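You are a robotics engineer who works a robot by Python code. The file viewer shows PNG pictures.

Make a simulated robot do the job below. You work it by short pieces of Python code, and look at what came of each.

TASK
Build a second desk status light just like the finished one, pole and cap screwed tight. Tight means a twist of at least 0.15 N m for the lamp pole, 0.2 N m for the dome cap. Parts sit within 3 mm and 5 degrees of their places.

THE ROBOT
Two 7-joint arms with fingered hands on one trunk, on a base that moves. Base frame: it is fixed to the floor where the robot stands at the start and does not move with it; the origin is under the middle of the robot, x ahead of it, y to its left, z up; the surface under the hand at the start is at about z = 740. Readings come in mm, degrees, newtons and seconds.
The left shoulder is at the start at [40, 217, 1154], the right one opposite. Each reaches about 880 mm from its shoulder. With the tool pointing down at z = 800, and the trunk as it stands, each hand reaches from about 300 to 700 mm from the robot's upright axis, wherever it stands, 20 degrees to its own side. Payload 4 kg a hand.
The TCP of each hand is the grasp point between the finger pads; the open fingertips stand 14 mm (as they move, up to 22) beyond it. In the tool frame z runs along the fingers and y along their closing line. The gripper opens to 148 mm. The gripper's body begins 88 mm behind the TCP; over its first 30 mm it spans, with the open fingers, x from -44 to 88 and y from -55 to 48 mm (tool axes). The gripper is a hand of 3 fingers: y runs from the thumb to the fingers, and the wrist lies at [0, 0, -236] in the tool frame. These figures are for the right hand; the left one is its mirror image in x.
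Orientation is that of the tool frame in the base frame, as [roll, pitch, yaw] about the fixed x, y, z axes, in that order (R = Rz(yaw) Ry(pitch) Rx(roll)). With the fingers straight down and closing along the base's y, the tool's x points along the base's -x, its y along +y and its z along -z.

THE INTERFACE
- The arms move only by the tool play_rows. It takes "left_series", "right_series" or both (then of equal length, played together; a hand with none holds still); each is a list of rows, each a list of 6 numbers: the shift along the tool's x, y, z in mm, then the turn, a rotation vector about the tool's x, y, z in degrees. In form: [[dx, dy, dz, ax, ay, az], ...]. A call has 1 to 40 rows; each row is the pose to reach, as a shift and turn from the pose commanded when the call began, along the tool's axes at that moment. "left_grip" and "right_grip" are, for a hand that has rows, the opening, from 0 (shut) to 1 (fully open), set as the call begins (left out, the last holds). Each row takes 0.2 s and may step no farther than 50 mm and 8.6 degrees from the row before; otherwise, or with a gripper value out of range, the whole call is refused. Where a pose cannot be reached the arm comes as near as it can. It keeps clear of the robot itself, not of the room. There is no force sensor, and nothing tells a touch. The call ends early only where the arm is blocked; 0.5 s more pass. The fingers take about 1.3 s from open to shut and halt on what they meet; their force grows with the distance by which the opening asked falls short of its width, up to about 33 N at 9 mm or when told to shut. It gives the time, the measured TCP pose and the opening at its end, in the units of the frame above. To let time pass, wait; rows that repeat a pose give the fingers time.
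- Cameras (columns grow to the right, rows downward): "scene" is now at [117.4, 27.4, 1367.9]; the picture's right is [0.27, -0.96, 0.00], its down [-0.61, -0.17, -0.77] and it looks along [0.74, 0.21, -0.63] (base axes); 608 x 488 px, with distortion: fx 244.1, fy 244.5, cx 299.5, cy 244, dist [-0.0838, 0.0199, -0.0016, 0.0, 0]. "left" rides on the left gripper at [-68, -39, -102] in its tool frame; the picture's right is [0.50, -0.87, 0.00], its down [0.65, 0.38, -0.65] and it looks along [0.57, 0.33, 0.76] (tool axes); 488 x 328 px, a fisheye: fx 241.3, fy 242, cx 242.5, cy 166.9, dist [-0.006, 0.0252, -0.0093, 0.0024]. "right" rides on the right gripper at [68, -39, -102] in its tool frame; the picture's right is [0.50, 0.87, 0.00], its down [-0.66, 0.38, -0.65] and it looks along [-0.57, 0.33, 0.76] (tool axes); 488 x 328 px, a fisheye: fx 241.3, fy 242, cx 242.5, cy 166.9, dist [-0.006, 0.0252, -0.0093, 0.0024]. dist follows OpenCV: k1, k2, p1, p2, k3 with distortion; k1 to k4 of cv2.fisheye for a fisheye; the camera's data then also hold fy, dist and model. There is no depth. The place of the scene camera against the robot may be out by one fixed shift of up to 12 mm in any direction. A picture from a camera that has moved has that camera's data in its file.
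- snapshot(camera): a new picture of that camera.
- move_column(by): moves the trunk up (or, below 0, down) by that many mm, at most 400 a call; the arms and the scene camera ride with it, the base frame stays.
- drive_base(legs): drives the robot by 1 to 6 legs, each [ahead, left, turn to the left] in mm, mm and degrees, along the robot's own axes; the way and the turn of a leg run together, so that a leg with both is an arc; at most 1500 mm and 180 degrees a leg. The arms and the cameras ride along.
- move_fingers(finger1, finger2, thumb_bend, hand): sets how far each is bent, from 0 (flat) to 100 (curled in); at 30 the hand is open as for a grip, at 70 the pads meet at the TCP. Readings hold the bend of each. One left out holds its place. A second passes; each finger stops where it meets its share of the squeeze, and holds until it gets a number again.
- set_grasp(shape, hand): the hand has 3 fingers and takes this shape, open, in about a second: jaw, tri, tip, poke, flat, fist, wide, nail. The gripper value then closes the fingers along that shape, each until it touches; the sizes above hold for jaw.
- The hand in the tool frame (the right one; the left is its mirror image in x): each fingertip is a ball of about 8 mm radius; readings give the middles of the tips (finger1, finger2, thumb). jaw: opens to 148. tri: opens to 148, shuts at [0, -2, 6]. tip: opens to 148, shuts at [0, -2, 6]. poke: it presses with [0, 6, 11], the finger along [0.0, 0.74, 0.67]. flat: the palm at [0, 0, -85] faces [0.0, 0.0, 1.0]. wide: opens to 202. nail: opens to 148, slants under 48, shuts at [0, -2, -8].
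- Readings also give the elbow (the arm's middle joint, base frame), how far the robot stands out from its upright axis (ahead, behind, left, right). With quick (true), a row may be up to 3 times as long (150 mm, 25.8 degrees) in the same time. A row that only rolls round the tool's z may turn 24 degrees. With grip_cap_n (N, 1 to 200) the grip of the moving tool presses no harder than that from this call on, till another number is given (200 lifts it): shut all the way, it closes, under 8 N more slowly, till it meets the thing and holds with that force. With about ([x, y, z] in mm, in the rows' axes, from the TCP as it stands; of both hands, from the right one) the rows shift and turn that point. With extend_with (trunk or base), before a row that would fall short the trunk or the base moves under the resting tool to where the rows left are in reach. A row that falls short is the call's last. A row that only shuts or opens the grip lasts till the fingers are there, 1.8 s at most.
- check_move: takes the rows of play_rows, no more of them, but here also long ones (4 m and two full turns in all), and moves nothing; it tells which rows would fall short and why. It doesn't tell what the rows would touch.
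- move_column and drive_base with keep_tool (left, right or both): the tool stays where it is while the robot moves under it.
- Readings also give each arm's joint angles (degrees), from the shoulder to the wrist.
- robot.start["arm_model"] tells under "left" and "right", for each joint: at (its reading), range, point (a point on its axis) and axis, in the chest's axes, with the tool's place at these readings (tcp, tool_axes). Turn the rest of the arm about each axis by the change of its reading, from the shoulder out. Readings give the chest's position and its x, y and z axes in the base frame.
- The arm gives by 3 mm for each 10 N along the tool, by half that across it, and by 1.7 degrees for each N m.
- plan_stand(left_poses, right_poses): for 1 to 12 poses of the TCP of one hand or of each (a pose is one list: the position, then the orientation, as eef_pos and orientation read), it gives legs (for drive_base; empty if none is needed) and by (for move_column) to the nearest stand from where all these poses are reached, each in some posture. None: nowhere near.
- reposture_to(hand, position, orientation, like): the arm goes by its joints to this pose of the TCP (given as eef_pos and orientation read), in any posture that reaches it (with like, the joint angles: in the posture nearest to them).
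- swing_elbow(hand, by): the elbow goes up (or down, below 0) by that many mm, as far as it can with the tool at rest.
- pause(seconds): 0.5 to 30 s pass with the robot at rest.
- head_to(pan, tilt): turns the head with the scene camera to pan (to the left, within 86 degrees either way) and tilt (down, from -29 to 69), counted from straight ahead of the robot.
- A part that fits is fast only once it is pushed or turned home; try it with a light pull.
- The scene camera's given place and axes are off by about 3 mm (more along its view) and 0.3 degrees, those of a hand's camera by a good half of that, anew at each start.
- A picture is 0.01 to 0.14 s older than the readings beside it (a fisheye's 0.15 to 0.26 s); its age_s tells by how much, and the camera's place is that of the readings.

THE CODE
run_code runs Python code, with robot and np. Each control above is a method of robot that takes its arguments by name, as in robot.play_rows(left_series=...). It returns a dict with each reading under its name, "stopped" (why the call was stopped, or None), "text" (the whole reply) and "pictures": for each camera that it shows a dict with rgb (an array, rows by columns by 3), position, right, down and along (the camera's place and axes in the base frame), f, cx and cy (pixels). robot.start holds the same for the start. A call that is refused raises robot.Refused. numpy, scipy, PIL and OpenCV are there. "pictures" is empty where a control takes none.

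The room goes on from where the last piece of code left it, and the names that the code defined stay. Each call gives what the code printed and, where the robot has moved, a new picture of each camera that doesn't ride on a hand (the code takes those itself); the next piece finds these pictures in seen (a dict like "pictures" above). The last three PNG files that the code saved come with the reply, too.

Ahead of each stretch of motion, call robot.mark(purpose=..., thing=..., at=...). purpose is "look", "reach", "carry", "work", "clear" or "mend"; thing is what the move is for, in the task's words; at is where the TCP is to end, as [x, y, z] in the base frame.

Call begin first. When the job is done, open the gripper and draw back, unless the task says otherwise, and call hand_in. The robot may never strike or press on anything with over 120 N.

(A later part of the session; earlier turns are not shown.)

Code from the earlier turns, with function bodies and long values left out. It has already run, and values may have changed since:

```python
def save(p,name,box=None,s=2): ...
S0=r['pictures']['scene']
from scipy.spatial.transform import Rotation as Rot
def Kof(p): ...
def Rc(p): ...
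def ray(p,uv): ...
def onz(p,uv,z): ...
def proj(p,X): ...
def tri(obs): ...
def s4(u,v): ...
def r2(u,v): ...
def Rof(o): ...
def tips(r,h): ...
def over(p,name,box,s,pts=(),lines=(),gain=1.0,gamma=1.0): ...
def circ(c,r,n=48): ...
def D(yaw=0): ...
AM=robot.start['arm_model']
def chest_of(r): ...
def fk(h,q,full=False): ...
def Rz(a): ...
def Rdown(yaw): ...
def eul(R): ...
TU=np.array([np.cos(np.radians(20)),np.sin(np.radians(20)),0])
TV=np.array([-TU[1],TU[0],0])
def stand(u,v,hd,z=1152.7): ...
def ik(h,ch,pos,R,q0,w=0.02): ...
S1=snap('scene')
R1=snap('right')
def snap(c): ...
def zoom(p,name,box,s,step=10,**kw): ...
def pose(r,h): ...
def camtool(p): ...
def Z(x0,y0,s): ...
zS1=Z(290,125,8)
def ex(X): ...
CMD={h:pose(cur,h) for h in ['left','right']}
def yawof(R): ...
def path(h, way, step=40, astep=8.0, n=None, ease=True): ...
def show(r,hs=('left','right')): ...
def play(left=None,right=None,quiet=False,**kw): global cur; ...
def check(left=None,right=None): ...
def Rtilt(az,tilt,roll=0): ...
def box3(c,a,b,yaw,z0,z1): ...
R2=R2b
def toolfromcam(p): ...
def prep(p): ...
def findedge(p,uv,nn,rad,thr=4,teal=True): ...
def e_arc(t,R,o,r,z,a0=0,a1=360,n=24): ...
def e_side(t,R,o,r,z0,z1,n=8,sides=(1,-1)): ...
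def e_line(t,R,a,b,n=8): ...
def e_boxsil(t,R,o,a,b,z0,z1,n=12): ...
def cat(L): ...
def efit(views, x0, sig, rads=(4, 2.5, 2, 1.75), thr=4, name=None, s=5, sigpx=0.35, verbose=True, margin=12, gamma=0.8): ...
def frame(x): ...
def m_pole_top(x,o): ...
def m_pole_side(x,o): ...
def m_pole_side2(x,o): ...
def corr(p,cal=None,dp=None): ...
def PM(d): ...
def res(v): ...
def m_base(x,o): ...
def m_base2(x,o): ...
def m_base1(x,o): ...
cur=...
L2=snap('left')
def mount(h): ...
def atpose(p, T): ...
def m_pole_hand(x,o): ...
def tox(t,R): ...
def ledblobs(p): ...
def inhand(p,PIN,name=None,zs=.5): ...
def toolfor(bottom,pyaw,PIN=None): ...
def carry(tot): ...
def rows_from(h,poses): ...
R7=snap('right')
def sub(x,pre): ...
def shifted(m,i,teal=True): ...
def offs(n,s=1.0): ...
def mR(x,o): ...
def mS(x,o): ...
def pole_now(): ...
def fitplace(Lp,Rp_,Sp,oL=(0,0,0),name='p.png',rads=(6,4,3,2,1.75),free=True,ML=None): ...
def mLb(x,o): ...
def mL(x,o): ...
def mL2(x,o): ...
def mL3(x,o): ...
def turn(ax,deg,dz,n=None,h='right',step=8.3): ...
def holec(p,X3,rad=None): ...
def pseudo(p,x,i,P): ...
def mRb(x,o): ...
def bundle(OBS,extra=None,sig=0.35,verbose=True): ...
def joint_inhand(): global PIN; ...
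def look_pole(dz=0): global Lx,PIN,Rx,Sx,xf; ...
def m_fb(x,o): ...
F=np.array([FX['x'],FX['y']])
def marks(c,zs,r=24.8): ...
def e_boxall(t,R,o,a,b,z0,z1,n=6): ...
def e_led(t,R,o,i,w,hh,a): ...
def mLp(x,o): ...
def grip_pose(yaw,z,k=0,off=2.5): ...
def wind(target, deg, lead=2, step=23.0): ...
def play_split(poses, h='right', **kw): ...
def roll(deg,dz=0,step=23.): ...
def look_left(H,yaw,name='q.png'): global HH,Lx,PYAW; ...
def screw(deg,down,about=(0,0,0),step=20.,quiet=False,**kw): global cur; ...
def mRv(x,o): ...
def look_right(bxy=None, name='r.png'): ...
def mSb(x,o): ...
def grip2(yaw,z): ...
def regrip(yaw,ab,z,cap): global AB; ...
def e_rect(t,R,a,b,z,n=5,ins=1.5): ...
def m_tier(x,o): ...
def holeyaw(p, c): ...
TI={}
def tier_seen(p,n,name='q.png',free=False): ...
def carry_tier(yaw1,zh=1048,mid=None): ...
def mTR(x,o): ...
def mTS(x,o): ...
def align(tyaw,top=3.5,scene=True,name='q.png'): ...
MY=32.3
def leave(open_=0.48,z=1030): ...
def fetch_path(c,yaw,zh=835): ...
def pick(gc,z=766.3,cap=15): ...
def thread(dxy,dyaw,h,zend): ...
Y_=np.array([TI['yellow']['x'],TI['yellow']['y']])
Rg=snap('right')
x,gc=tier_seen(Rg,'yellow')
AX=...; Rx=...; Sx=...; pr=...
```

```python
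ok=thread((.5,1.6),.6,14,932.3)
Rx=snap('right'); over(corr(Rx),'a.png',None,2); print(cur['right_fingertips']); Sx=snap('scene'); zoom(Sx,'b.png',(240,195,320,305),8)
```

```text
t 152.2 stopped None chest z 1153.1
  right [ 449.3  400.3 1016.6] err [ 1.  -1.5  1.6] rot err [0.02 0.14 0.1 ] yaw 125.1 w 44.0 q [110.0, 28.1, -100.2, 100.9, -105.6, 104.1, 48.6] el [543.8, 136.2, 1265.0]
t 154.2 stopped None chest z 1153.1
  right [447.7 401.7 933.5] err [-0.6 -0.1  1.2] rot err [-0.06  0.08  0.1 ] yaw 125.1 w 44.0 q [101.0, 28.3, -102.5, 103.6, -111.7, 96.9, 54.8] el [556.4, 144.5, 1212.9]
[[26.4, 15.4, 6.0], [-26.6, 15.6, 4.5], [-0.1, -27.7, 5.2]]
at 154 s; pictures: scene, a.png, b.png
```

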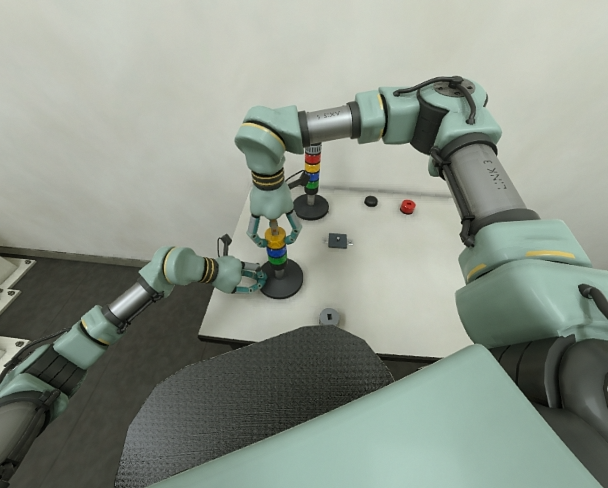

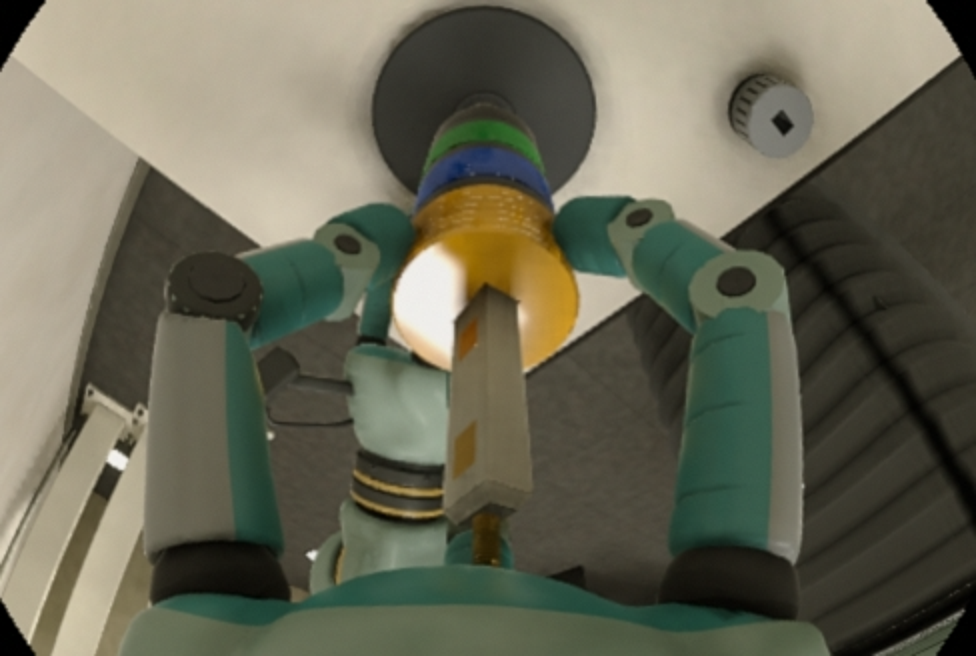

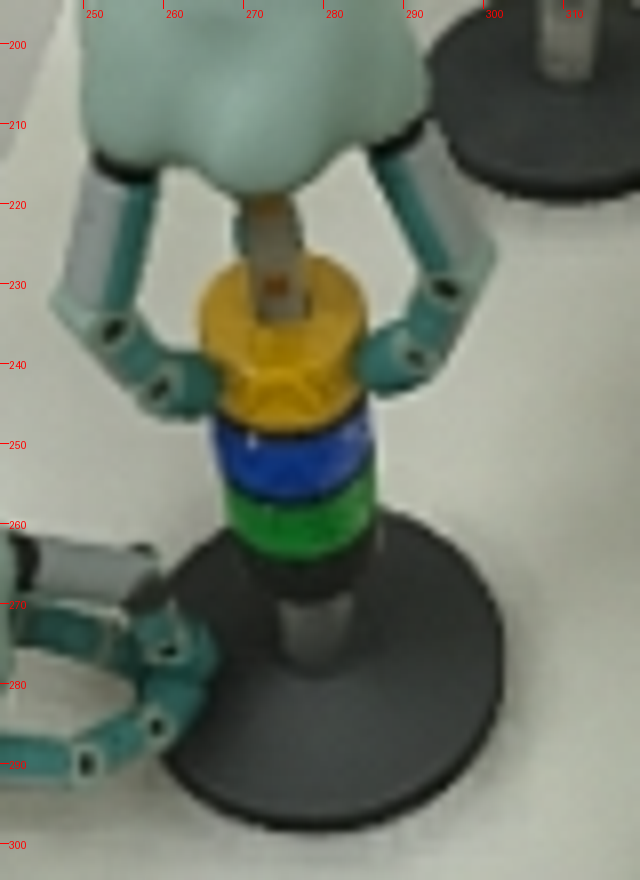

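```python
rob=np.array([34.5,132.6])
def sil(p,pts):
    c=corr(p);o=c['position']
    for uv in pts:
        d=ray(c,r2(*uv)); oo=o[:2]-rob; t=-(oo@d[:2])/(d[:2]@d[:2]); q=oo+t*d[:2]
        print(uv,'dist',round(np.hypot(*q)),'normal (robot)',round(np.degrees(np.arctan2(q[1],q[0]))-45.9),'z',round(o[2]+t*d[2]))
sil(L2,[(578,376),(610,384),(650,398),(690,412),(735,428)])
print(); sil(Rx,[(780,195),(820,198),(870,217),(920,245),(970,285)])
capc,e=tri([(corr(S0),s4(552,307)),(corr(S1),zS1(651,609)),(corr(R7),r2(335,446)),(corr(Rg),r2(10,263))]); print(capc,e)
over(corr(R7),'a.png',(140,200,200,245),12,gamma=.6); over(corr(Rg),'b.png',(0,100,50,165),10,gamma=.6)
print(robot.plan_stand(right_poses=[[915,114,766]+D(120),[*map(float,capc[:2]),752]+D(120)])['text'])
```

```text
(578, 376) dist 211 normal (robot) -59 z 604
(610, 384) dist 214 normal (robot) -59 z 657
(650, 398) dist 213 normal (robot) -59 z 717
(690, 412) dist 213 normal (robot) -59 z 771
(735, 428) dist 212 normal (robot) -59 z 827

(780, 195) dist 97 normal (robot) -99 z 415
(820, 198) dist 136 normal (robot) -95 z 498
(870, 217) dist 162 normal (robot) -92 z 601
(920, 245) dist 177 normal (robot) -91 z 691
(970, 285) dist 184 normal (robot) -90 z 773
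[899.28 249.4  744.46] [array([0.3, 0.4]), array([-0.1,  0.1]), array([0.2, 0.3]), array([-0.7,  0.6])]
legs: [[0.0, -225.0, 0.0], [0.0, 0.0, 60.0]]
by: -300.0
at 154 s; pictures: scene, a.png, b.png
```

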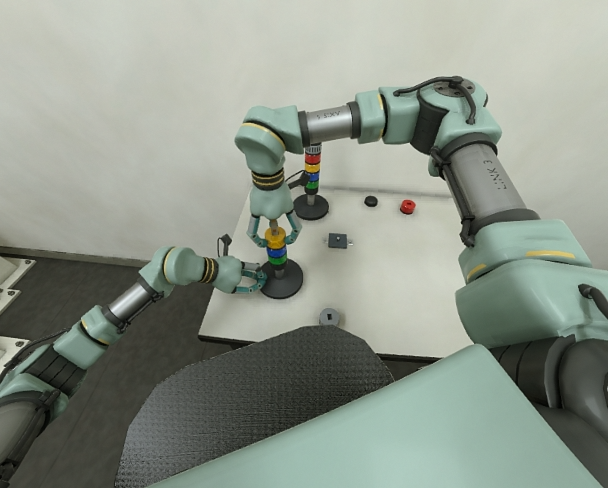

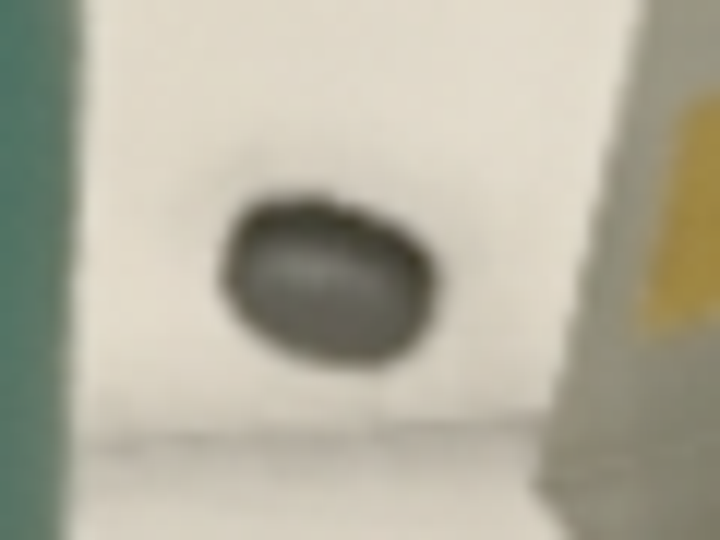

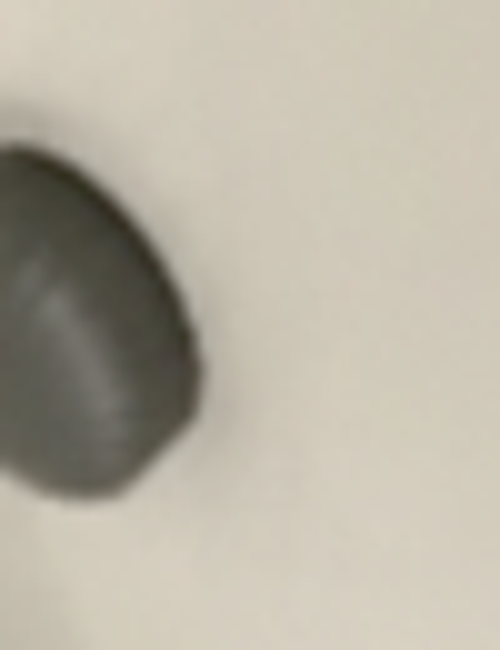

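```python
ch2=(np.array([110,72,1153.])+Rz(82)@[5,1.5,0],Rz(82))
LH=CMD['left']; LUP=(LH[0]-22*LH[1][:,2]+[0,0,12],LH[1])
q,e,el=ik('left',ch2,*LH,cur['left_joint angles']);print('L hold',q,e,el)
q,e,el=ik('left',ch2,*LUP,q);print('L up',q,e,el)
q=cur['right_joint angles']
for nm,p,yw in [('top',[448,401,1030],125),('mid',[700,230,1000],125),('red hover',[915,114,835],125),('red',[915,114,766],125),('mid',[700,230,1000],125),('top',[448,401,1048],125),('grey',[385.5,223.8,766],209),('top',[448,401,1048],125),('mid',[700,230,1000],125),('cap',[899,249,752],125)]:
    q,e,el=ik('right',ch2,p,Rdown(yw),q);print(nm,q.round(),round(e,1),el.round())
```

```text
L hold [  58.49   -7.99  -79.09   57.3  -103.68   76.22  -91.27] 0.01026762578381856 [ 23.   436.18 973.42]
L up [  61.     -5.33  -78.27   61.78 -103.29   78.2   -89.09] 0.012881235939383116 [  7.91 449.16 985.9 ]
top [ 117.   61. -102.  125. -109.  114.   72.] 0.0 [ 658.  219. 1242.]
mid [ 119.  105.  -95.  114. -151.  152.   -7.] 0.0 [ 680.  -23. 1119.]
red hover [ 135.  109. -123.   59. -143.  111.  -36.] 0.0 [ 672.  -24. 1073.]
red [ 147.  111. -140.   52. -138.  100.  -33.] 0.2 [ 668.  -10. 1044.]
mid [ 114.  105.  -91.  114. -147.  148.   -3.] 0.1 [ 679.  -27. 1127.]
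top [ 122.   60. -104.  124. -107.  115.   71.] 0.0 [ 655.  216. 1256.]
grey [  92.   52. -146.  143. -145.   66.   44.] 42.7 [ 637.  282. 1139.]
top [ 140.   55. -129.  124.  -94.   97.   74.] 0.0 [ 637.  198. 1316.]
mid [ 129.  105. -102.  114. -161.  162.  -16.] 0.0 [ 680.  -17. 1106.]
cap [ 169.  120. -146.   66. -158.  107.  -24.] 35.2 [650.  29. 984.]
at 154 s; pictures: none, as the robot has not moved
```

```python
def best(h,ch,p,R,qs):
    rg=np.array(AM[h]['range']); b=None
    for q0 in qs:
        q,e,el=ik(h,ch,p,R,q0)
        if e<1:
            m=np.minimum(q-rg[:,0],rg[:,1]-q)[:6].min()
            if b is None or m>b[0]: b=(m,q,el)
    return b
qs=[(q1,q2,q3,90,-115,90,0) for q1 in (70,100) for q2 in (40,90) for q3 in (-90,-120)]
for u,v,hd in [(128,-80,82),(128,-120,82),(125,-90,76),(135,-110,88)]:
    ch2=stand(u,v,hd); print((u,v,hd),ch2[0])
    for nm,p,yw in [('top',[448,401,1048],125),('red',[915,114,766],125),('grey h',[385.5,223.8,835],209),('grey',[385.5,223.8,766],209),('cap h',[899,249,830],125),('cap',[899,249,752],125)]:
        b=best('right',ch2,p,Rdown(yw),qs); print('  ',nm,None if b is None else (round(b[0]),b[1].round(),b[2].round()))
    RL2=Rtilt(0,45); H2=np.array([447-51,400,770.]); q,e,el=ik('left',ch2,H2,RL2,cur['left_joint angles']); print('   L',q.round(),round(e,1),el.round())
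```

```text
(128, -80, 82) [ 146.83  -23.51 1152.7 ]
   top (40, array([ 116.,   45., -104.,  104., -107.,  111.,   68.]), array([ 639.,  198., 1270.]))
   red (53, array([ 58.,  91., -94.,  62., -90.,  69.,  -6.]), array([ 733.,  -49., 1137.]))
   grey h None
   grey (4, array([  85.,   45., -124.,  140., -147.,   83.,   42.]), array([ 642.,  220., 1112.]))
   cap h (51, array([  73.,   78.,  -87.,   54., -113.,   92.,   -5.]), array([ 729.,   35., 1124.]))
   cap (43, array([  62.,   72.,  -86.,   45., -102.,   80.,   -5.]), array([ 719.,   59., 1088.]))
   L [  48.    7.  -71.   87. -139.   63.  -32.] 0.0 [-38. 321. 919.]
(128, -120, 82) [ 160.51  -61.1  1152.7 ]
   top (48, array([ 110.,   40.,  -98.,   96., -112.,  116.,   64.]), array([ 631.,  192., 1254.]))
   red (57, array([ 58.,  88., -90.,  63., -96.,  72.,  -1.]), array([ 747.,  -69., 1129.]))
   grey h (5, array([  95.,   43., -118.,  139., -131.,   85.,   37.]), array([ 647.,  196., 1166.]))
   grey (10, array([  88.,   40., -125.,  134., -139.,   78.,   41.]), array([ 634.,  207., 1128.]))
   cap h (49, array([  75.,   73.,  -87.,   51., -115.,   94.,   -3.]), array([ 736.,   28., 1119.]))
   cap (39, array([  73.,   66., -106.,   41.,  -92.,   77.,   -3.]), array([ 724.,   60., 1096.]))
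   L [  50.    8.  -69.   81. -132.   62.  -40.] 0.0 [-28. 292. 929.]
(125, -90, 76) [ 148.26  -33.89 1152.7 ]
   top (48, array([ 111.,   36.,  -99.,   96., -109.,  112.,   63.]), array([ 624.,  185., 1264.]))
   red (57, array([  61.,   81.,  -88.,   59., -101.,   77.,   -6.]), array([ 732.,  -66., 1113.]))
   grey h (4, array([  89.,   41., -110.,  140., -134.,   92.,   30.]), array([ 652.,  179., 1141.]))
   grey (10, array([  78.,   41., -111.,  134., -145.,   91.,   28.]), array([ 649.,  172., 1080.]))
   cap h (44, array([  77.,   66.,  -87.,   46., -116.,   95.,   -8.]), array([ 721.,   39., 1114.]))
   cap (33, array([  73.,   59., -104.,   35.,  -94.,   80.,   -9.]), array([ 706.,   71., 1086.]))
   L [  47.   13.  -68.   91. -140.   63.  -29.] 0.0 [-41. 332. 917.]
(135, -110, 88) [ 162.85  -49.43 1152.7 ]
   top (40, array([ 117.,   49., -105.,  104., -108.,  112.,   70.]), array([ 647.,  205., 1266.]))
   red (47, array([  58.,   97., -100.,   67.,  -85.,   63.,   -1.]), array([ 748.,  -49., 1156.]))
   grey h None
   grey (4, array([  87.,   46., -127.,  140., -146.,   80.,   48.]), array([ 637.,  240., 1123.]))
   cap h (55, array([  72.,   85.,  -88.,   59., -109.,   89.,    0.]), array([ 745.,   26., 1134.]))
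   cap (49, array([ 58.,  79., -87.,  51., -98.,  76.,   1.]), array([ 737.,   51., 1102.]))
   L [  51.    2.  -71.   78. -131.   63.  -43.] 0.0 [-24. 282. 930.]
at 154 s; pictures: none, as the robot has not moved
```

```python
t,R=CMD['right']; NT=3
pr=[(t,R)]*2+path('right',[(np.r_[t[:2],1030],R),([560,320,1032],R),([610,285,1020],R)],step=38)
LH=CMD['left']; A3=np.r_[AX,0]-[1,0,0]
def lpose(az,back,z): return (A3-back*(Rz(az)@[1,0,0])+[0,0,z],Rtilt(az,45))
pl=path('left',[(LH[0]+[0,0,14]-8*LH[1][:,2],LH[1]),lpose(-25,85,815),lpose(0,100,830)],step=14,n=len(pr))
print(len(pr),len(pl),np.array([p[0] for p in pr]).round().T); check(left=pl,right=pr)
robot.mark(purpose='clear',thing='yellow tier',at=[610,285,1020])
play(left=pl,right=pr,right_grip=0.52)
tgt=128*TU-125*TV; rx,ry,hd=cur['robot x, y, heading']; rx,ry,hd=34.5,132.6,45.9; th=82-hd
dl=Rz(-hd)@(tgt-[rx,ry,0]); leg=Rz(-th/2)@dl/np.sinc(th/360); print(tgt,leg,th,cur['robot x, y, heading'])
```

```text
12 12 [[ 448.  448.  448.  448.  448.  455.  481.  517.  552.  581.  600.  610.]
 [ 402.  402.  402.  402.  402.  397.  378.  351.  326.  305.  292.  285.]
 [ 932.  932.  957. 1002. 1028. 1031. 1031. 1032. 1032. 1029. 1023. 1020.]]
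every row is in reach
left fingertips at the last pose, as now bent (base frame): [[350.0, 405.0, 825.0], [350.0, 395.0, 825.0], [356.0, 400.0, 831.0]]
right fingertips at the last pose, as now bent (base frame): [[613.0, 253.0, 1015.0], [583.0, 296.0, 1016.0], [633.0, 300.0, 1016.0]]
t 160.5 stopped None chest z 1152.8
  left [347.  400.2 829.9] err [ 0.2  0.  -0.1] rot err [-0.1  0.  -0.2] yaw 89.9 w 0.1 q [91.1, 16.4, -129.2, 132.7, 30.7, -73.0, -56.8] el [99.6, 623.7, 1142.3]
  right [ 608.9  284.1 1022.4] err [-1.1 -0.9  2.4] rot err [-0.11  0.16  0.1 ] yaw 125.1 w 76.0 q [116.3, 48.4, -110.9, 94.3, -107.1, 106.8, 19.0] el [565.7, 4.6, 1263.1]
[163.03 -73.68   0.  ] [-131.04 -209.51    0.  ] 36.1 [34.5, 132.6, 45.9]
at 161 s; pictures: scene
```

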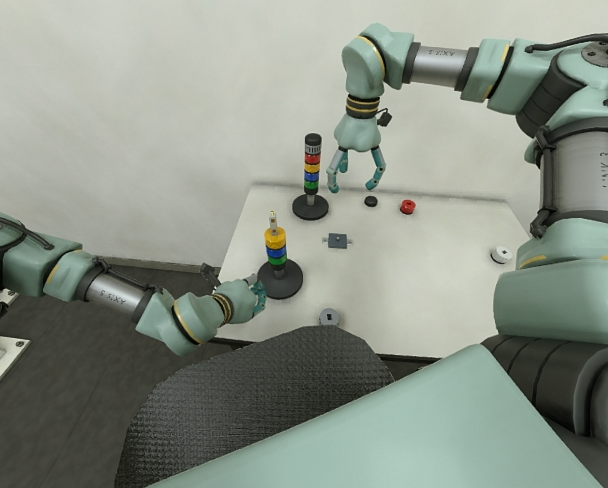

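```python
robot.mark(purpose='reach',thing='red tier',at=[915,114,766])
cur=robot.drive_base(legs=[[-131,-209.5,36.1]],keep_tool='both'); print(cur['robot x, y, heading'],cur['stands out']); show(cur)
print([l for l in cur['text'].split('\n') if not any(l.startswith(k) for k in cur.keys())])
cur=robot.head_to(pan=-38,tilt=48)
Sx=snap('scene'); over(corr(Sx),'a.png',None,2,lines=[circ([446.5,399.8,754.3],67.2),circ([*F,753.2],67.2),circ([915,114,770.5],24.7),circ([385.5,223.8,770.5],24.7)])
Lx=snap('left'); over(corr(Lx),'b.png',None,2)
```

```text
[160.3, -70.4, 80.7] [577.0, 276.0, 315.0, 617.0]
t 170.8 stopped stopped in leg 1: the robot was blocked (the scanner: something stands in the base's way); the commanded pose is now the measured one chest z 1153.7
  left [341.8 403.2 830.1] err [-5.   3.   0.1] rot err [0.1 0.1 0.6] yaw 90.5 w 0.1 q [99.5, 8.2, -136.0, 96.8, 7.5, -1.5, -89.2] el [-27.5, 370.7, 1194.4]
  right [ 607.6  290.6 1021.3] err [-2.4  5.6  1.3] rot err [-0.23  0.33  1.1 ] yaw 126.1 w 76.0 q [122.0, 67.1, -111.6, 108.5, -114.0, 115.0, 46.3] el [721.8, 36.4, 1235.7]
[]
at 172 s; pictures: scene, a.png, b.png
```

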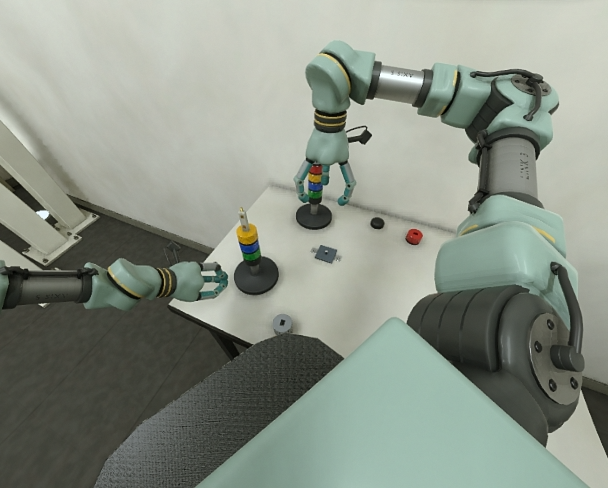

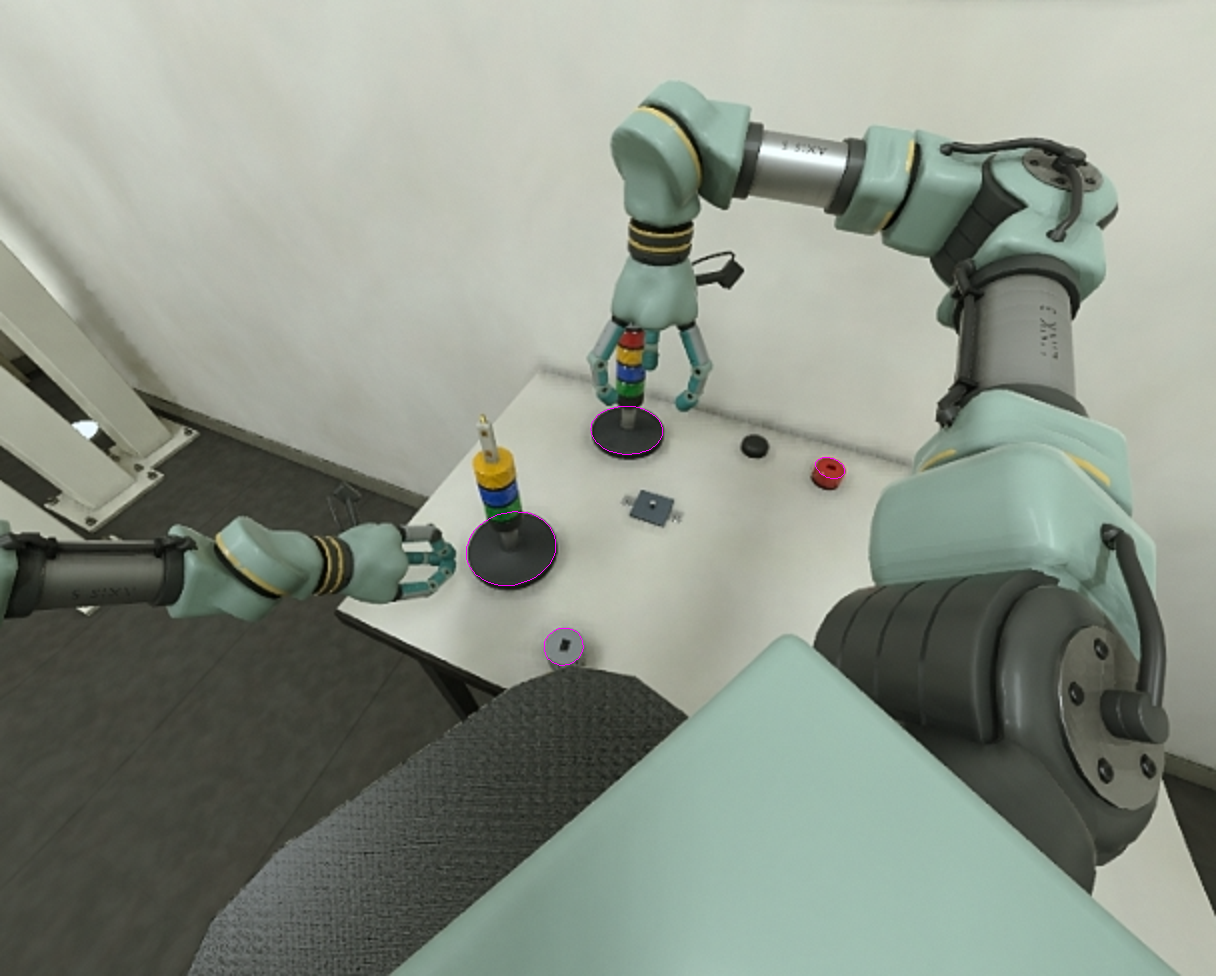

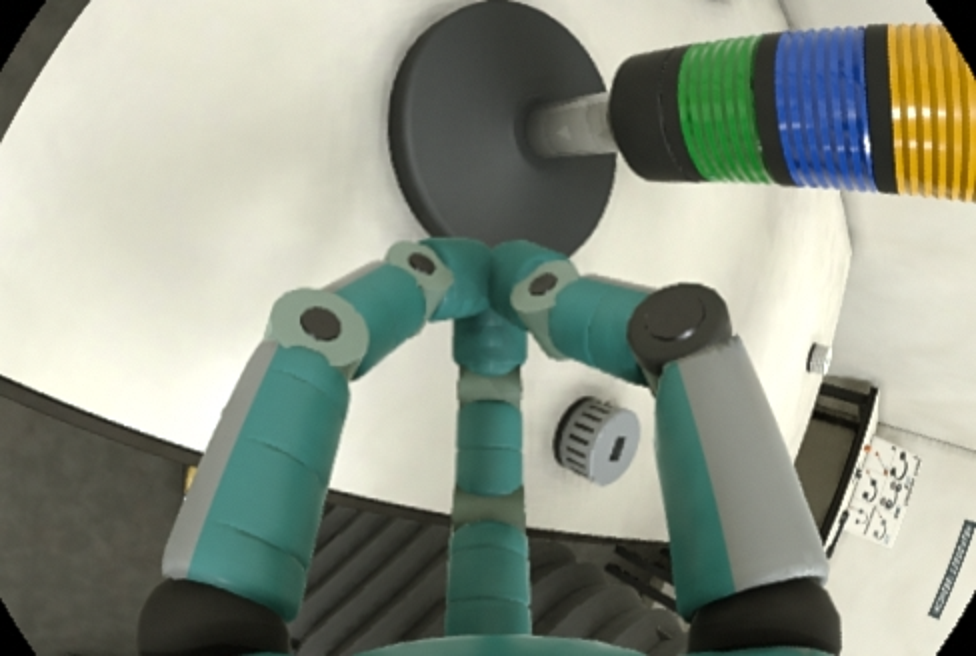

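```python
Rx=snap('right')
for h,p in (('left',Lx),('right',Rx)):
    a=pose(cur,h); b=toolfromcam(p); print(h,a[0],b[0],np.array(eul(a[1])),np.array(eul(b[1])))
    CMD[h]=((a[0]+b[0])/2,Rot.from_matrix([a[1],b[1]]).mean().as_matrix())
RD=np.array([915.,114.]); TI['red'].update(x=915,y=114)
pr=path('right',[([760,190,950],Rdown(125)),([*(RD+[-25,12]),870],Rdown(125)),([*RD,835],Rdown(125))],step=42); print(len(pr)); check(right=pr+path('right',[([*RD,766],Rdown(125))])[-1:])
```

```text
left [341.7 403.2 830.1] [343.58 402.57 829.56] [-135.1    0.1  -89.4] [-135.02    0.01  -89.43]
right [ 607.6  290.6 1021.3] [ 606.5   290.75 1021.93] [179.6   0.  -53.9] [179.7   -0.07 -53.99]
12
every row is in reach
right fingertips at the last pose, as now bent (base frame): [[920.0, 69.0, 760.0], [874.0, 135.0, 760.0], [953.0, 141.0, 760.0]]
at 172 s; pictures: scene
```

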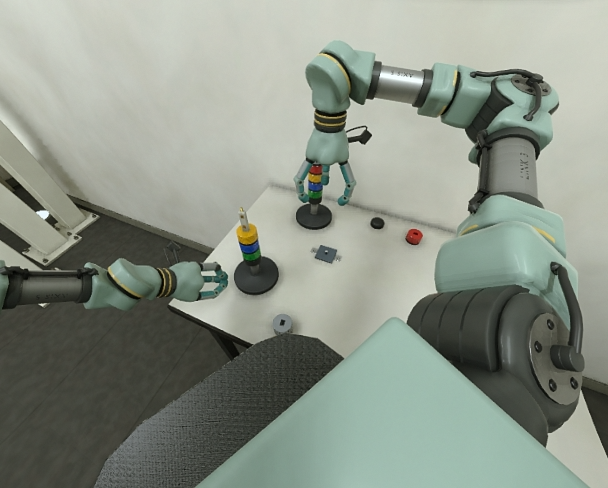

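```python
def uvof(P): P=np.atleast_2d(P); return np.c_[P@TU,P@TV].round()
print('table back edge R7',uvof(onz(corr(R7),[r2(135,473),r2(380,470),r2(560,452),r2(620,442)],740)))
print('skirting foot R1',uvof(onz(corr(R1),[r2(456,302),r2(560,420),r2(640,502)],0)))
print('skirting foot S1',uvof(onz(corr(S1),[r2(60,513),r2(250,536),r2(430,551)],0)))
print('table corner',uvof(onz(corr(R2),r2(205,300),740)))
zoom(corr(R1),'a.png',(200,130,350,280),6,gamma=.7); zoom(corr(R7),'b.png',(40,190,330,260),4,step=20,gamma=1.3)
# sign on the wall
print(uvof(tri([(corr(S0),(233,36)),(corr(Lx),r2(972,522))])[0]),tri([(corr(S0),(233,36)),(corr(Lx),r2(972,522))]))
zoom(corr(R2),'c.png',(40,0,140,200),5,gamma=1.3)
```

```text
table back edge R7 [[ 992. -605.]
 [1002.  -41.]
 [1002.  212.]
 [ 998.  289.]]
skirting foot R1 [[ 984.  846.]
 [ 991. 1481.]
 [ 971. 2283.]]
skirting foot S1 [[ 982. 2239.]
 [ 970. 1427.]
 [ 982.  770.]]
table corner [[896. 412.]]
[[467.  -9.]] (array([ 442.07,  151.15, 1192.86]), [array([ 43.8, 156.5]), array([129. ,  52.4])])
at 172 s; pictures: a.png, b.png, c.png
```

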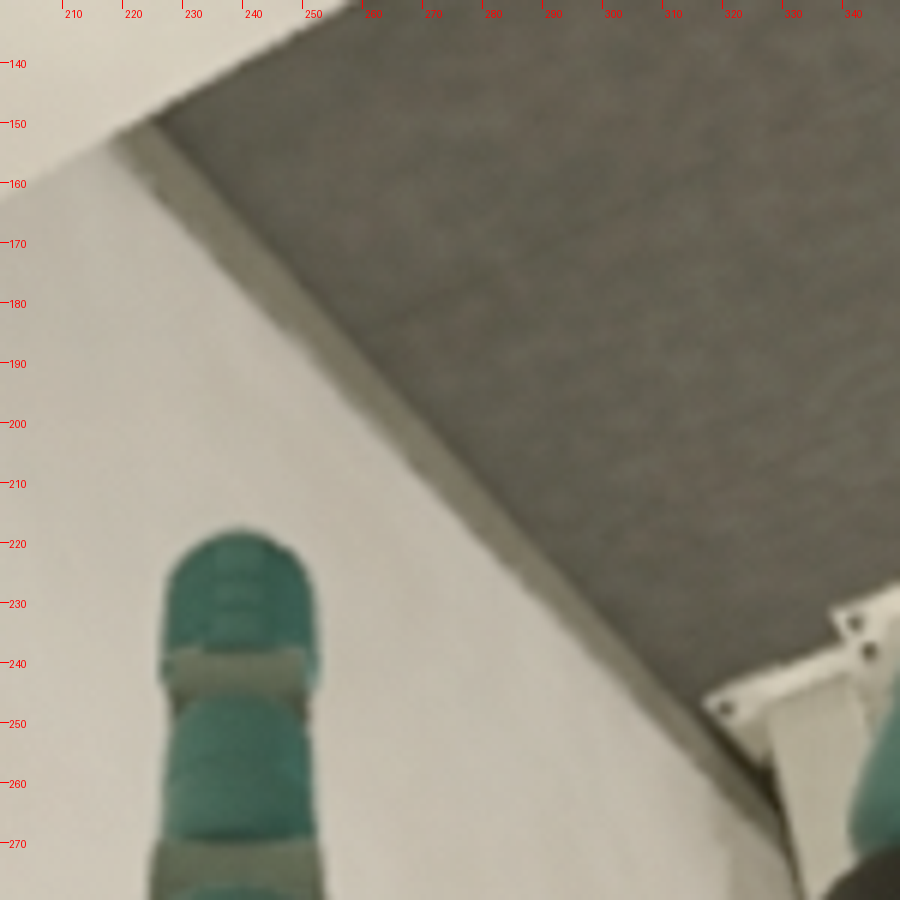

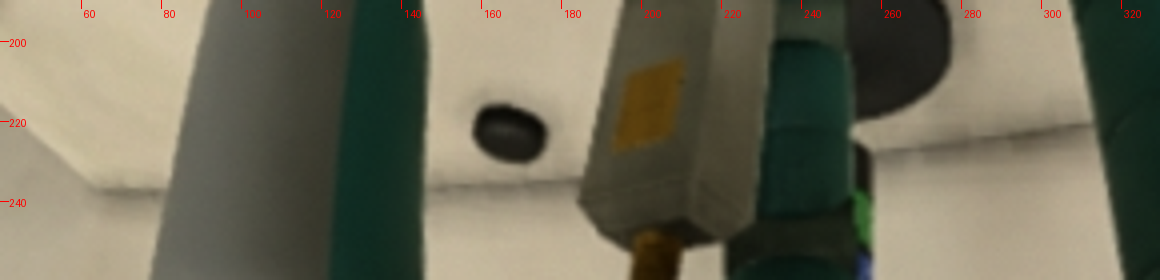

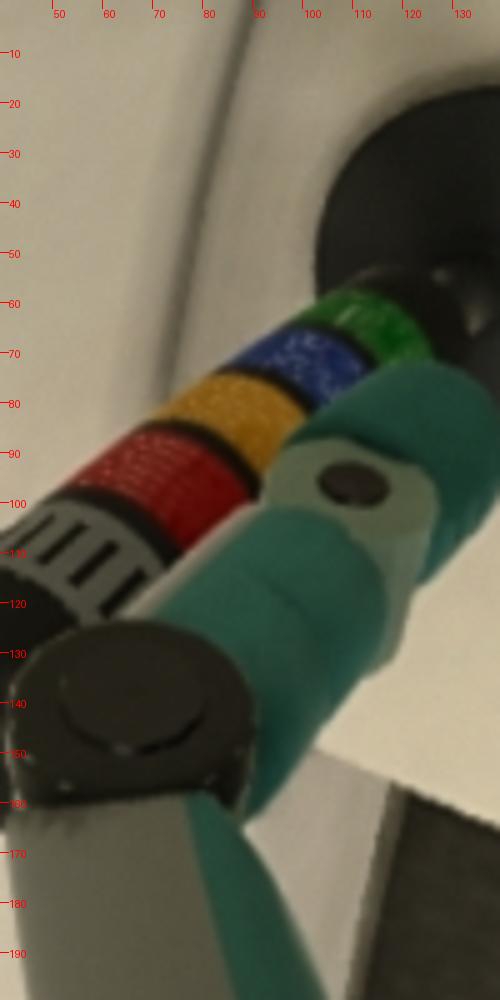

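```python
pr=path('right',[([760,190,950],Rdown(105)),([*(RD+[-30,5]),872],Rdown(92)),([*RD,835],Rdown(90))],step=40); check(right=pr+path('right',[([*RD,766],Rdown(90))])[-1:])
play(right=pr+[pr[-1]],right_grip=0.47); print(cur['stands out'])
Rg=snap('right'); x,gc=tier_seen(Rg,'red'); over(corr(Rg),'a.png',None,2); Sx=snap('scene')
t=CMD['right'][0]
zoom(corr(Sx),'b.png',(350,70,500,260),5,lines=[circ([t[0],t[1],t[2]+z],r_) for z,r_ in ((236,50),(236,70),(110,55),(35,80))],step=20)
```

```text
every row is in reach
right fingertips at the last pose, as now bent (base frame): [[893.0, 75.0, 760.0], [893.0, 155.0, 760.0], [962.0, 115.0, 760.0]]
t 175.2 stopped None chest z 1149.6
  right [915.7 113.6 835.5] err [ 0.7 -0.4  0.5] rot err [ 0.1 -0.3 -0.1] yaw 89.9 w 70.4 q [113.0, 91.6, -128.0, 68.3, -111.7, 90.0, 30.8] el [739.1, -103.1, 1138.5]
[577.0, 276.0, 315.0, 799.0]
{'x': (915.9, 0.1), 'y': (113.95, 0.16), 'z': (770.12, 0.37), 'yaw': (18.35, 1.03)} n [56] med px 0.13
in tool [ 0.69 -2.59 66.6 ] commanded frame [917.59 113.31 768.4 ]
at 175 s; pictures: scene, q.png, a.png, b.png
```

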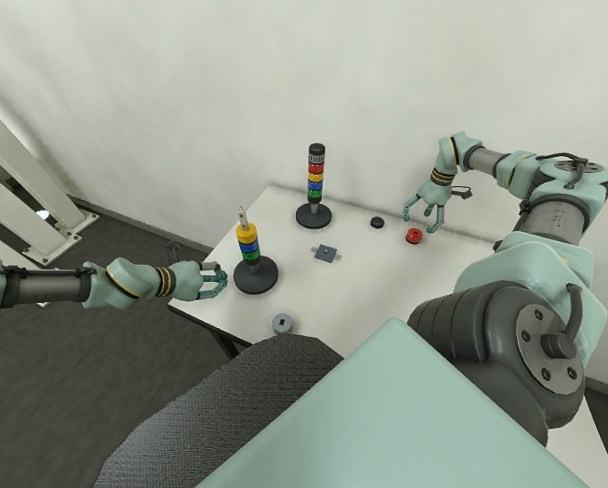

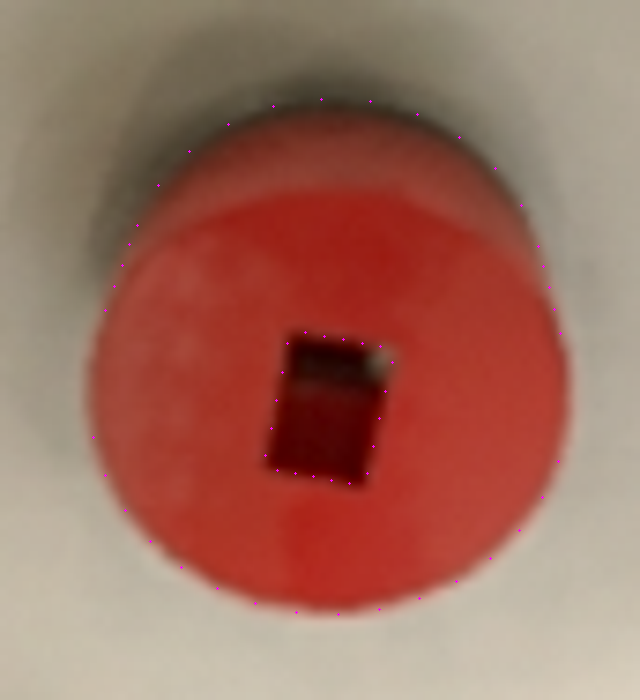

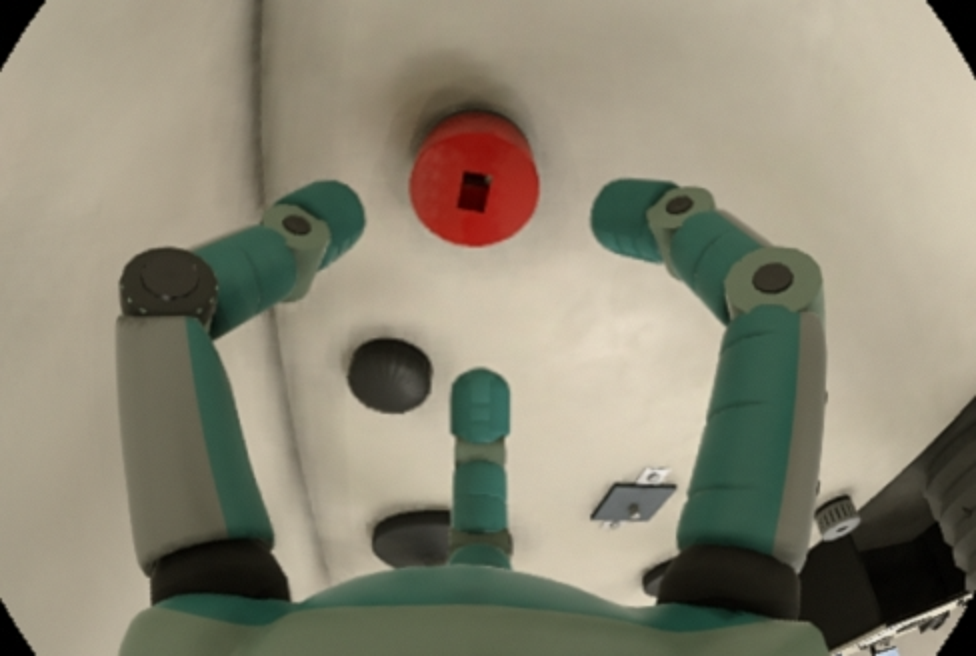

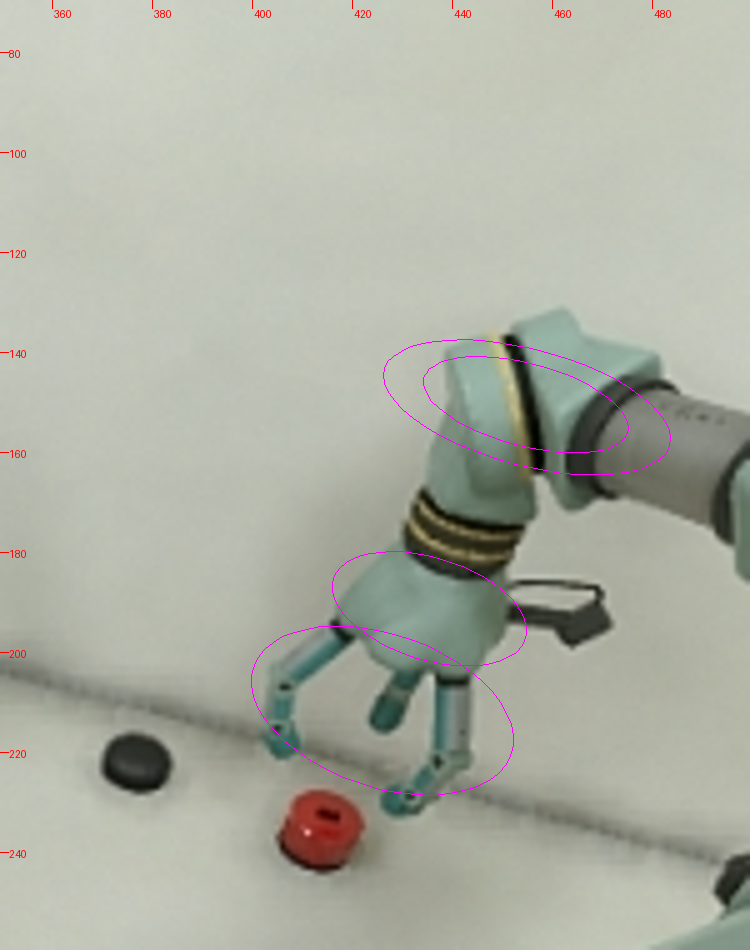

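```python
Rred=Rg
pick(gc,z=764.8)
if 42<cur['right_grip_width']<50:
    AX=np.array([447.5,400.5]); t,R=CMD['right']
    pr=path('right',[(t+[-4,-2,45],R),([760,190,925],Rdown(95)),([555,335,1050],Rdown(101)),([*AX,1047],Rdown(103.8))],step=42); check(right=pr)
    robot.mark(purpose='carry',thing='red tier',at=[*map(float,AX),964])
    play(right=pr+[pr[-1]])
    Rx=snap('right');Sx=snap('scene'); d,x=align(32.3); over(corr(Rx),'a.png',None,2)
```

```text
t 178.2 stopped None chest z 1149.6
  right [918.1 111.5 764.3] err [ 0.51 -1.81 -0.5 ] rot err [ 0.1 -0.4 -0.2] yaw 89.8 w 44.2 q [98.2, 85.0, -134.9, 61.6, -88.8, 68.3, 33.0] el [743.4, -63.2, 1137.5]
[[26.0, 15.0, 5.7], [-26.3, 14.2, 6.6], [-0.1, -28.9, 6.1]]
every row is in reach
right fingertips at the last pose, as now bent (base frame): [[440.0, 372.0, 1041.0], [427.0, 424.0, 1041.0], [476.0, 408.0, 1041.0]]
t 182.3 stopped None chest z 1150.7
  right [ 448.4  403.6 1045.9] err [ 0.9  3.1 -1.1] rot err [ 0.14 -0.17 -0.5 ] yaw 103.3 w 44.1 q [107.2, 39.4, -91.8, 95.3, -117.7, 120.9, 82.7] el [630.4, 190.2, 1241.8]
{'bx': (445.14, 1.06), 'by': (403.89, 0.96), 'bz': (740.37, 0.59), 'myaw': (33.28, 2.05), 'tx': (447.42, 1.08), 'ty': (404.81, 0.96), 'tz': (1050.42, 0.6), 'trx': (-0.41, 0.24), 'tyaw': (32.97, 0.66), 'o0x': (2.86, 1.07), 'o0y': (-0.55, 0.95), 'o0z': (0.07, 0.59), 'o1x': (-0.58, 1.03), 'o1y': (5.75, 1.18), 'o1z': (-3.74, 0.99), 'try': (-0.58, 0.24)} n [126, 103] med px 0.19
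mast minus tier bottom [-2.6  -0.69] height over stud 10.8 dyaw 0.3 tier in tool [-1.64  2.54 -5.  ]
at 182 s; pictures: scene, q.png, a.png
```

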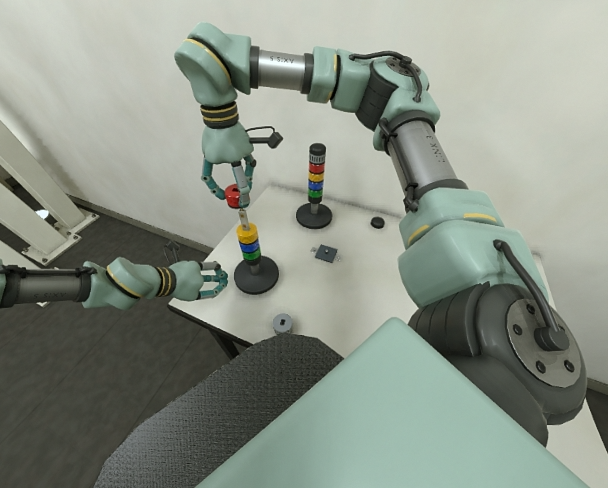

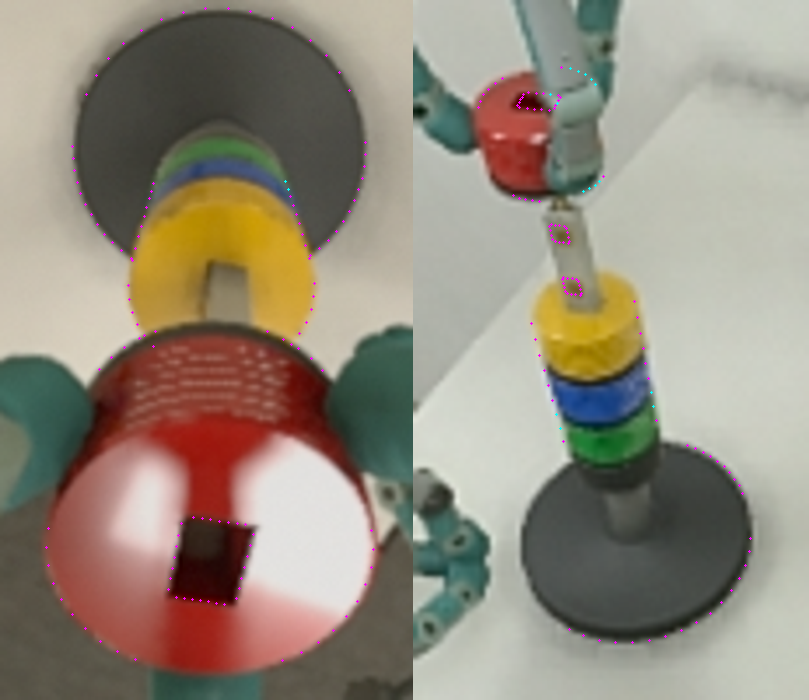

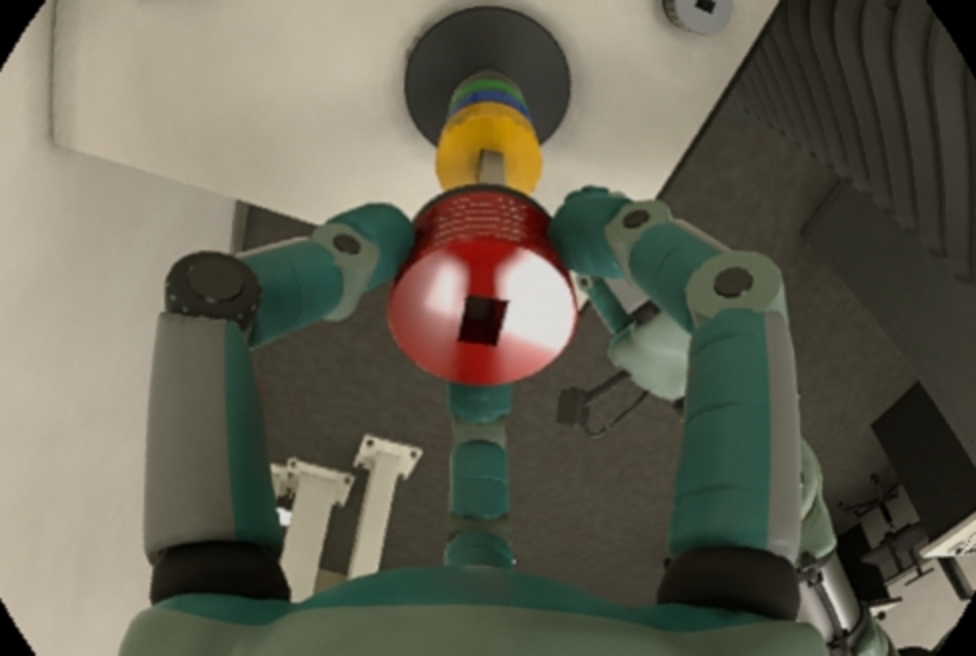

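```python
def align2(tyaw,top=4.,scene=True,name='q.png',ss=4.,mR_=None,mS_=None):
    t,R=toolfromcam(Rx); o0,os_=offs(2,[.8,ss])
    x0={**dict(bx=446.3,by=400,bz=740.2,myaw=MY,tx=t[0],ty=t[1],tz=t[2]+top,trx=0,tyaw=tyaw),'try':0,**o0}
    sg={**dict(bx=3,by=3,bz=.4,myaw=.5,tx=2,ty=2,tz=1.5,trx=.5,tyaw=6),'try':.5,**os_}
    V=[(Rx,shifted(mR_ or mTR,0))]+([(Sx,shifted(mS_ or mTS,1))] if scene else [])
    x=efit(V,x0,sg,rads=(5,3.5,2.5,1.75),name=name,s=3,thr=3)
    tt,Rt=frame(sub(x,'t')); bot=tt-32*Rt[:,2]; d=np.array([x['bx'],x['by']])-bot[:2]
    o=np.array([x['o0x'],x['o0y'],x['o0z']])
    print('mast minus tier bottom',d,'height over stud',round(bot[2]-(x['bz']+100.5+166.8),1),'dyaw',round(x['myaw']-x['tyaw'],1),'tier in tool',R.T@(tt-t-o),'tool-cmd',t+o-CMD['right'][0])
    return d,x
def mTS2(x,o):
    t,R=frame(sub(x,'b')); tp=t+[0,0,100.5]; Rp=Rz(x['myaw']); tt,Rt=frame(sub(x,'t')); zt=32*NT
    L=[e_arc(t,R,o,67.2,0,-70,75,20),e_arc(t,R,o,67.2,14,95,140,10),e_arc(t,R,o,67.2,14,220,265,10),e_side(tp,Rp,o,24.7,4,zt-4,3*NT),e_arc(tp,Rp,o,24.5,zt,100,150,5),e_arc(tp,Rp,o,24.5,zt,210,260,5)]
    for i in range(NT,5): L+=[e_led(tp,Rp,o,i,8.1,9.95,10.1)]
    L+=[e_arc(tt,Rt,o,24.5,0,200,265,8),e_arc(tt,Rt,o,24.7,-32,-75,-15,10)]
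    return cat(L)
d1,x1=align2(33,scene=False,name=None); d,x=align2(33,mS_=mTS2)
print(eul(toolfromcam(Rx)[1]),cur['right_orientation'])
```

```text
{'bx': (442.51, 0.96), 'by': (404.35, 0.81), 'bz': (740.2, 0.37), 'myaw': (32.3, 0.5), 'tx': (445.13, 0.96), 'ty': (404.97, 0.8), 'tz': (1050.29, 0.51), 'trx': (-0.31, 0.23), 'tyaw': (33.03, 0.65), 'try': (-0.45, 0.24), 'o0x': (0.44, 0.95), 'o0y': (-0.27, 0.8), 'o0z': (-0.22, 0.49), 'o1x': (0.0, 4.0), 'o1y': (0.0, 4.0), 'o1z': (0.0, 4.0)} n [126] med px 0.13
mast minus tier bottom [-2.87 -0.45] height over stud 10.8 dyaw -0.7 tier in tool [-1.49  2.44 -5.16] tool-cmd [ 0.36  3.59 -1.86]
{'bx': (442.72, 1.14), 'by': (404.23, 0.86), 'bz': (740.09, 0.38), 'myaw': (32.21, 0.5), 'tx': (445.33, 1.14), 'ty': (404.84, 0.86), 'tz': (1050.73, 0.47), 'trx': (-0.26, 0.23), 'tyaw': (33.02, 0.65), 'try': (-0.41, 0.23), 'o0x': (0.63, 1.13), 'o0y': (-0.39, 0.85), 'o0z': (0.21, 0.46), 'o1x': (-4.28, 1.21), 'o1y': (5.35, 1.07), 'o1z': (-1.84, 0.88)} n [126, 112] med px 0.16
mast minus tier bottom [-2.84 -0.47] height over stud 11.3 dyaw -0.8 tier in tool [-1.48  2.44 -5.18] tool-cmd [ 0.55  3.47 -1.44]
[np.float64(-179.8297914792148), np.float64(-0.021135473717433084), np.float64(-76.59975337082442)] [-179.8, 0.1, -76.7]
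at 182 s; pictures: q.png
```

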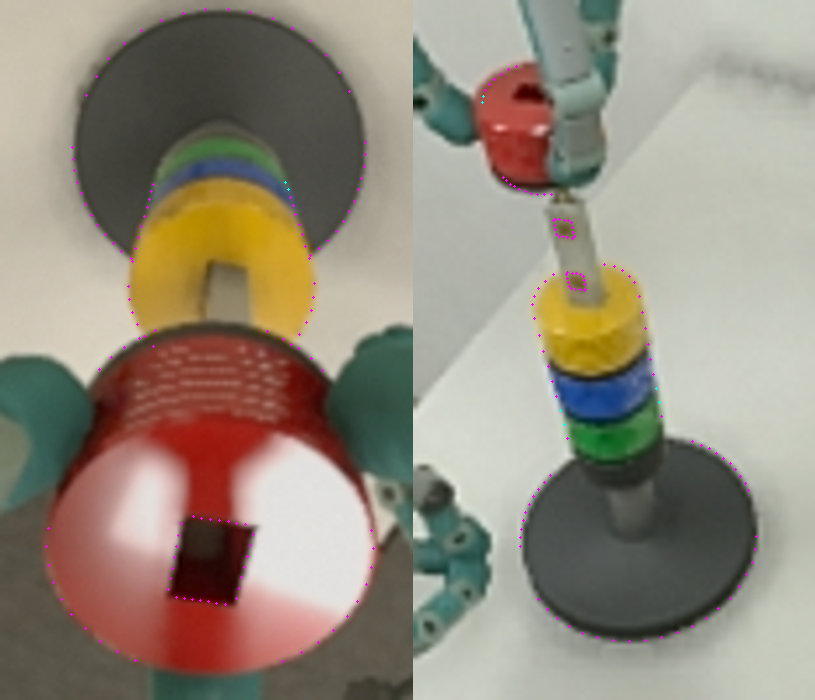

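```python
ok=thread((-2.8,-.5),-.5,11,964.8)
Rx=snap('right'); over(corr(Rx),'a.png',None,2); print(cur['right_fingertips']); Sx=snap('scene'); zoom(Sx,'b.png',(210,175,290,300),8)
```

```text
t 183.9 stopped None chest z 1152.7
  right [ 443.2  400.8 1023. ] err [-1.5  0.8  6. ] rot err [ 0.41 -0.    0.2 ] yaw 103.5 w 44.4 q [104.1, 39.9, -91.1, 97.6, -118.8, 118.4, 85.7] el [630.9, 193.1, 1225.5]
caught? 6.0
[[26.0, 15.0, 5.7], [-27.2, 16.5, 5.9], [0.1, -27.9, 6.1]]
at 184 s; pictures: scene, a.png, b.png
```

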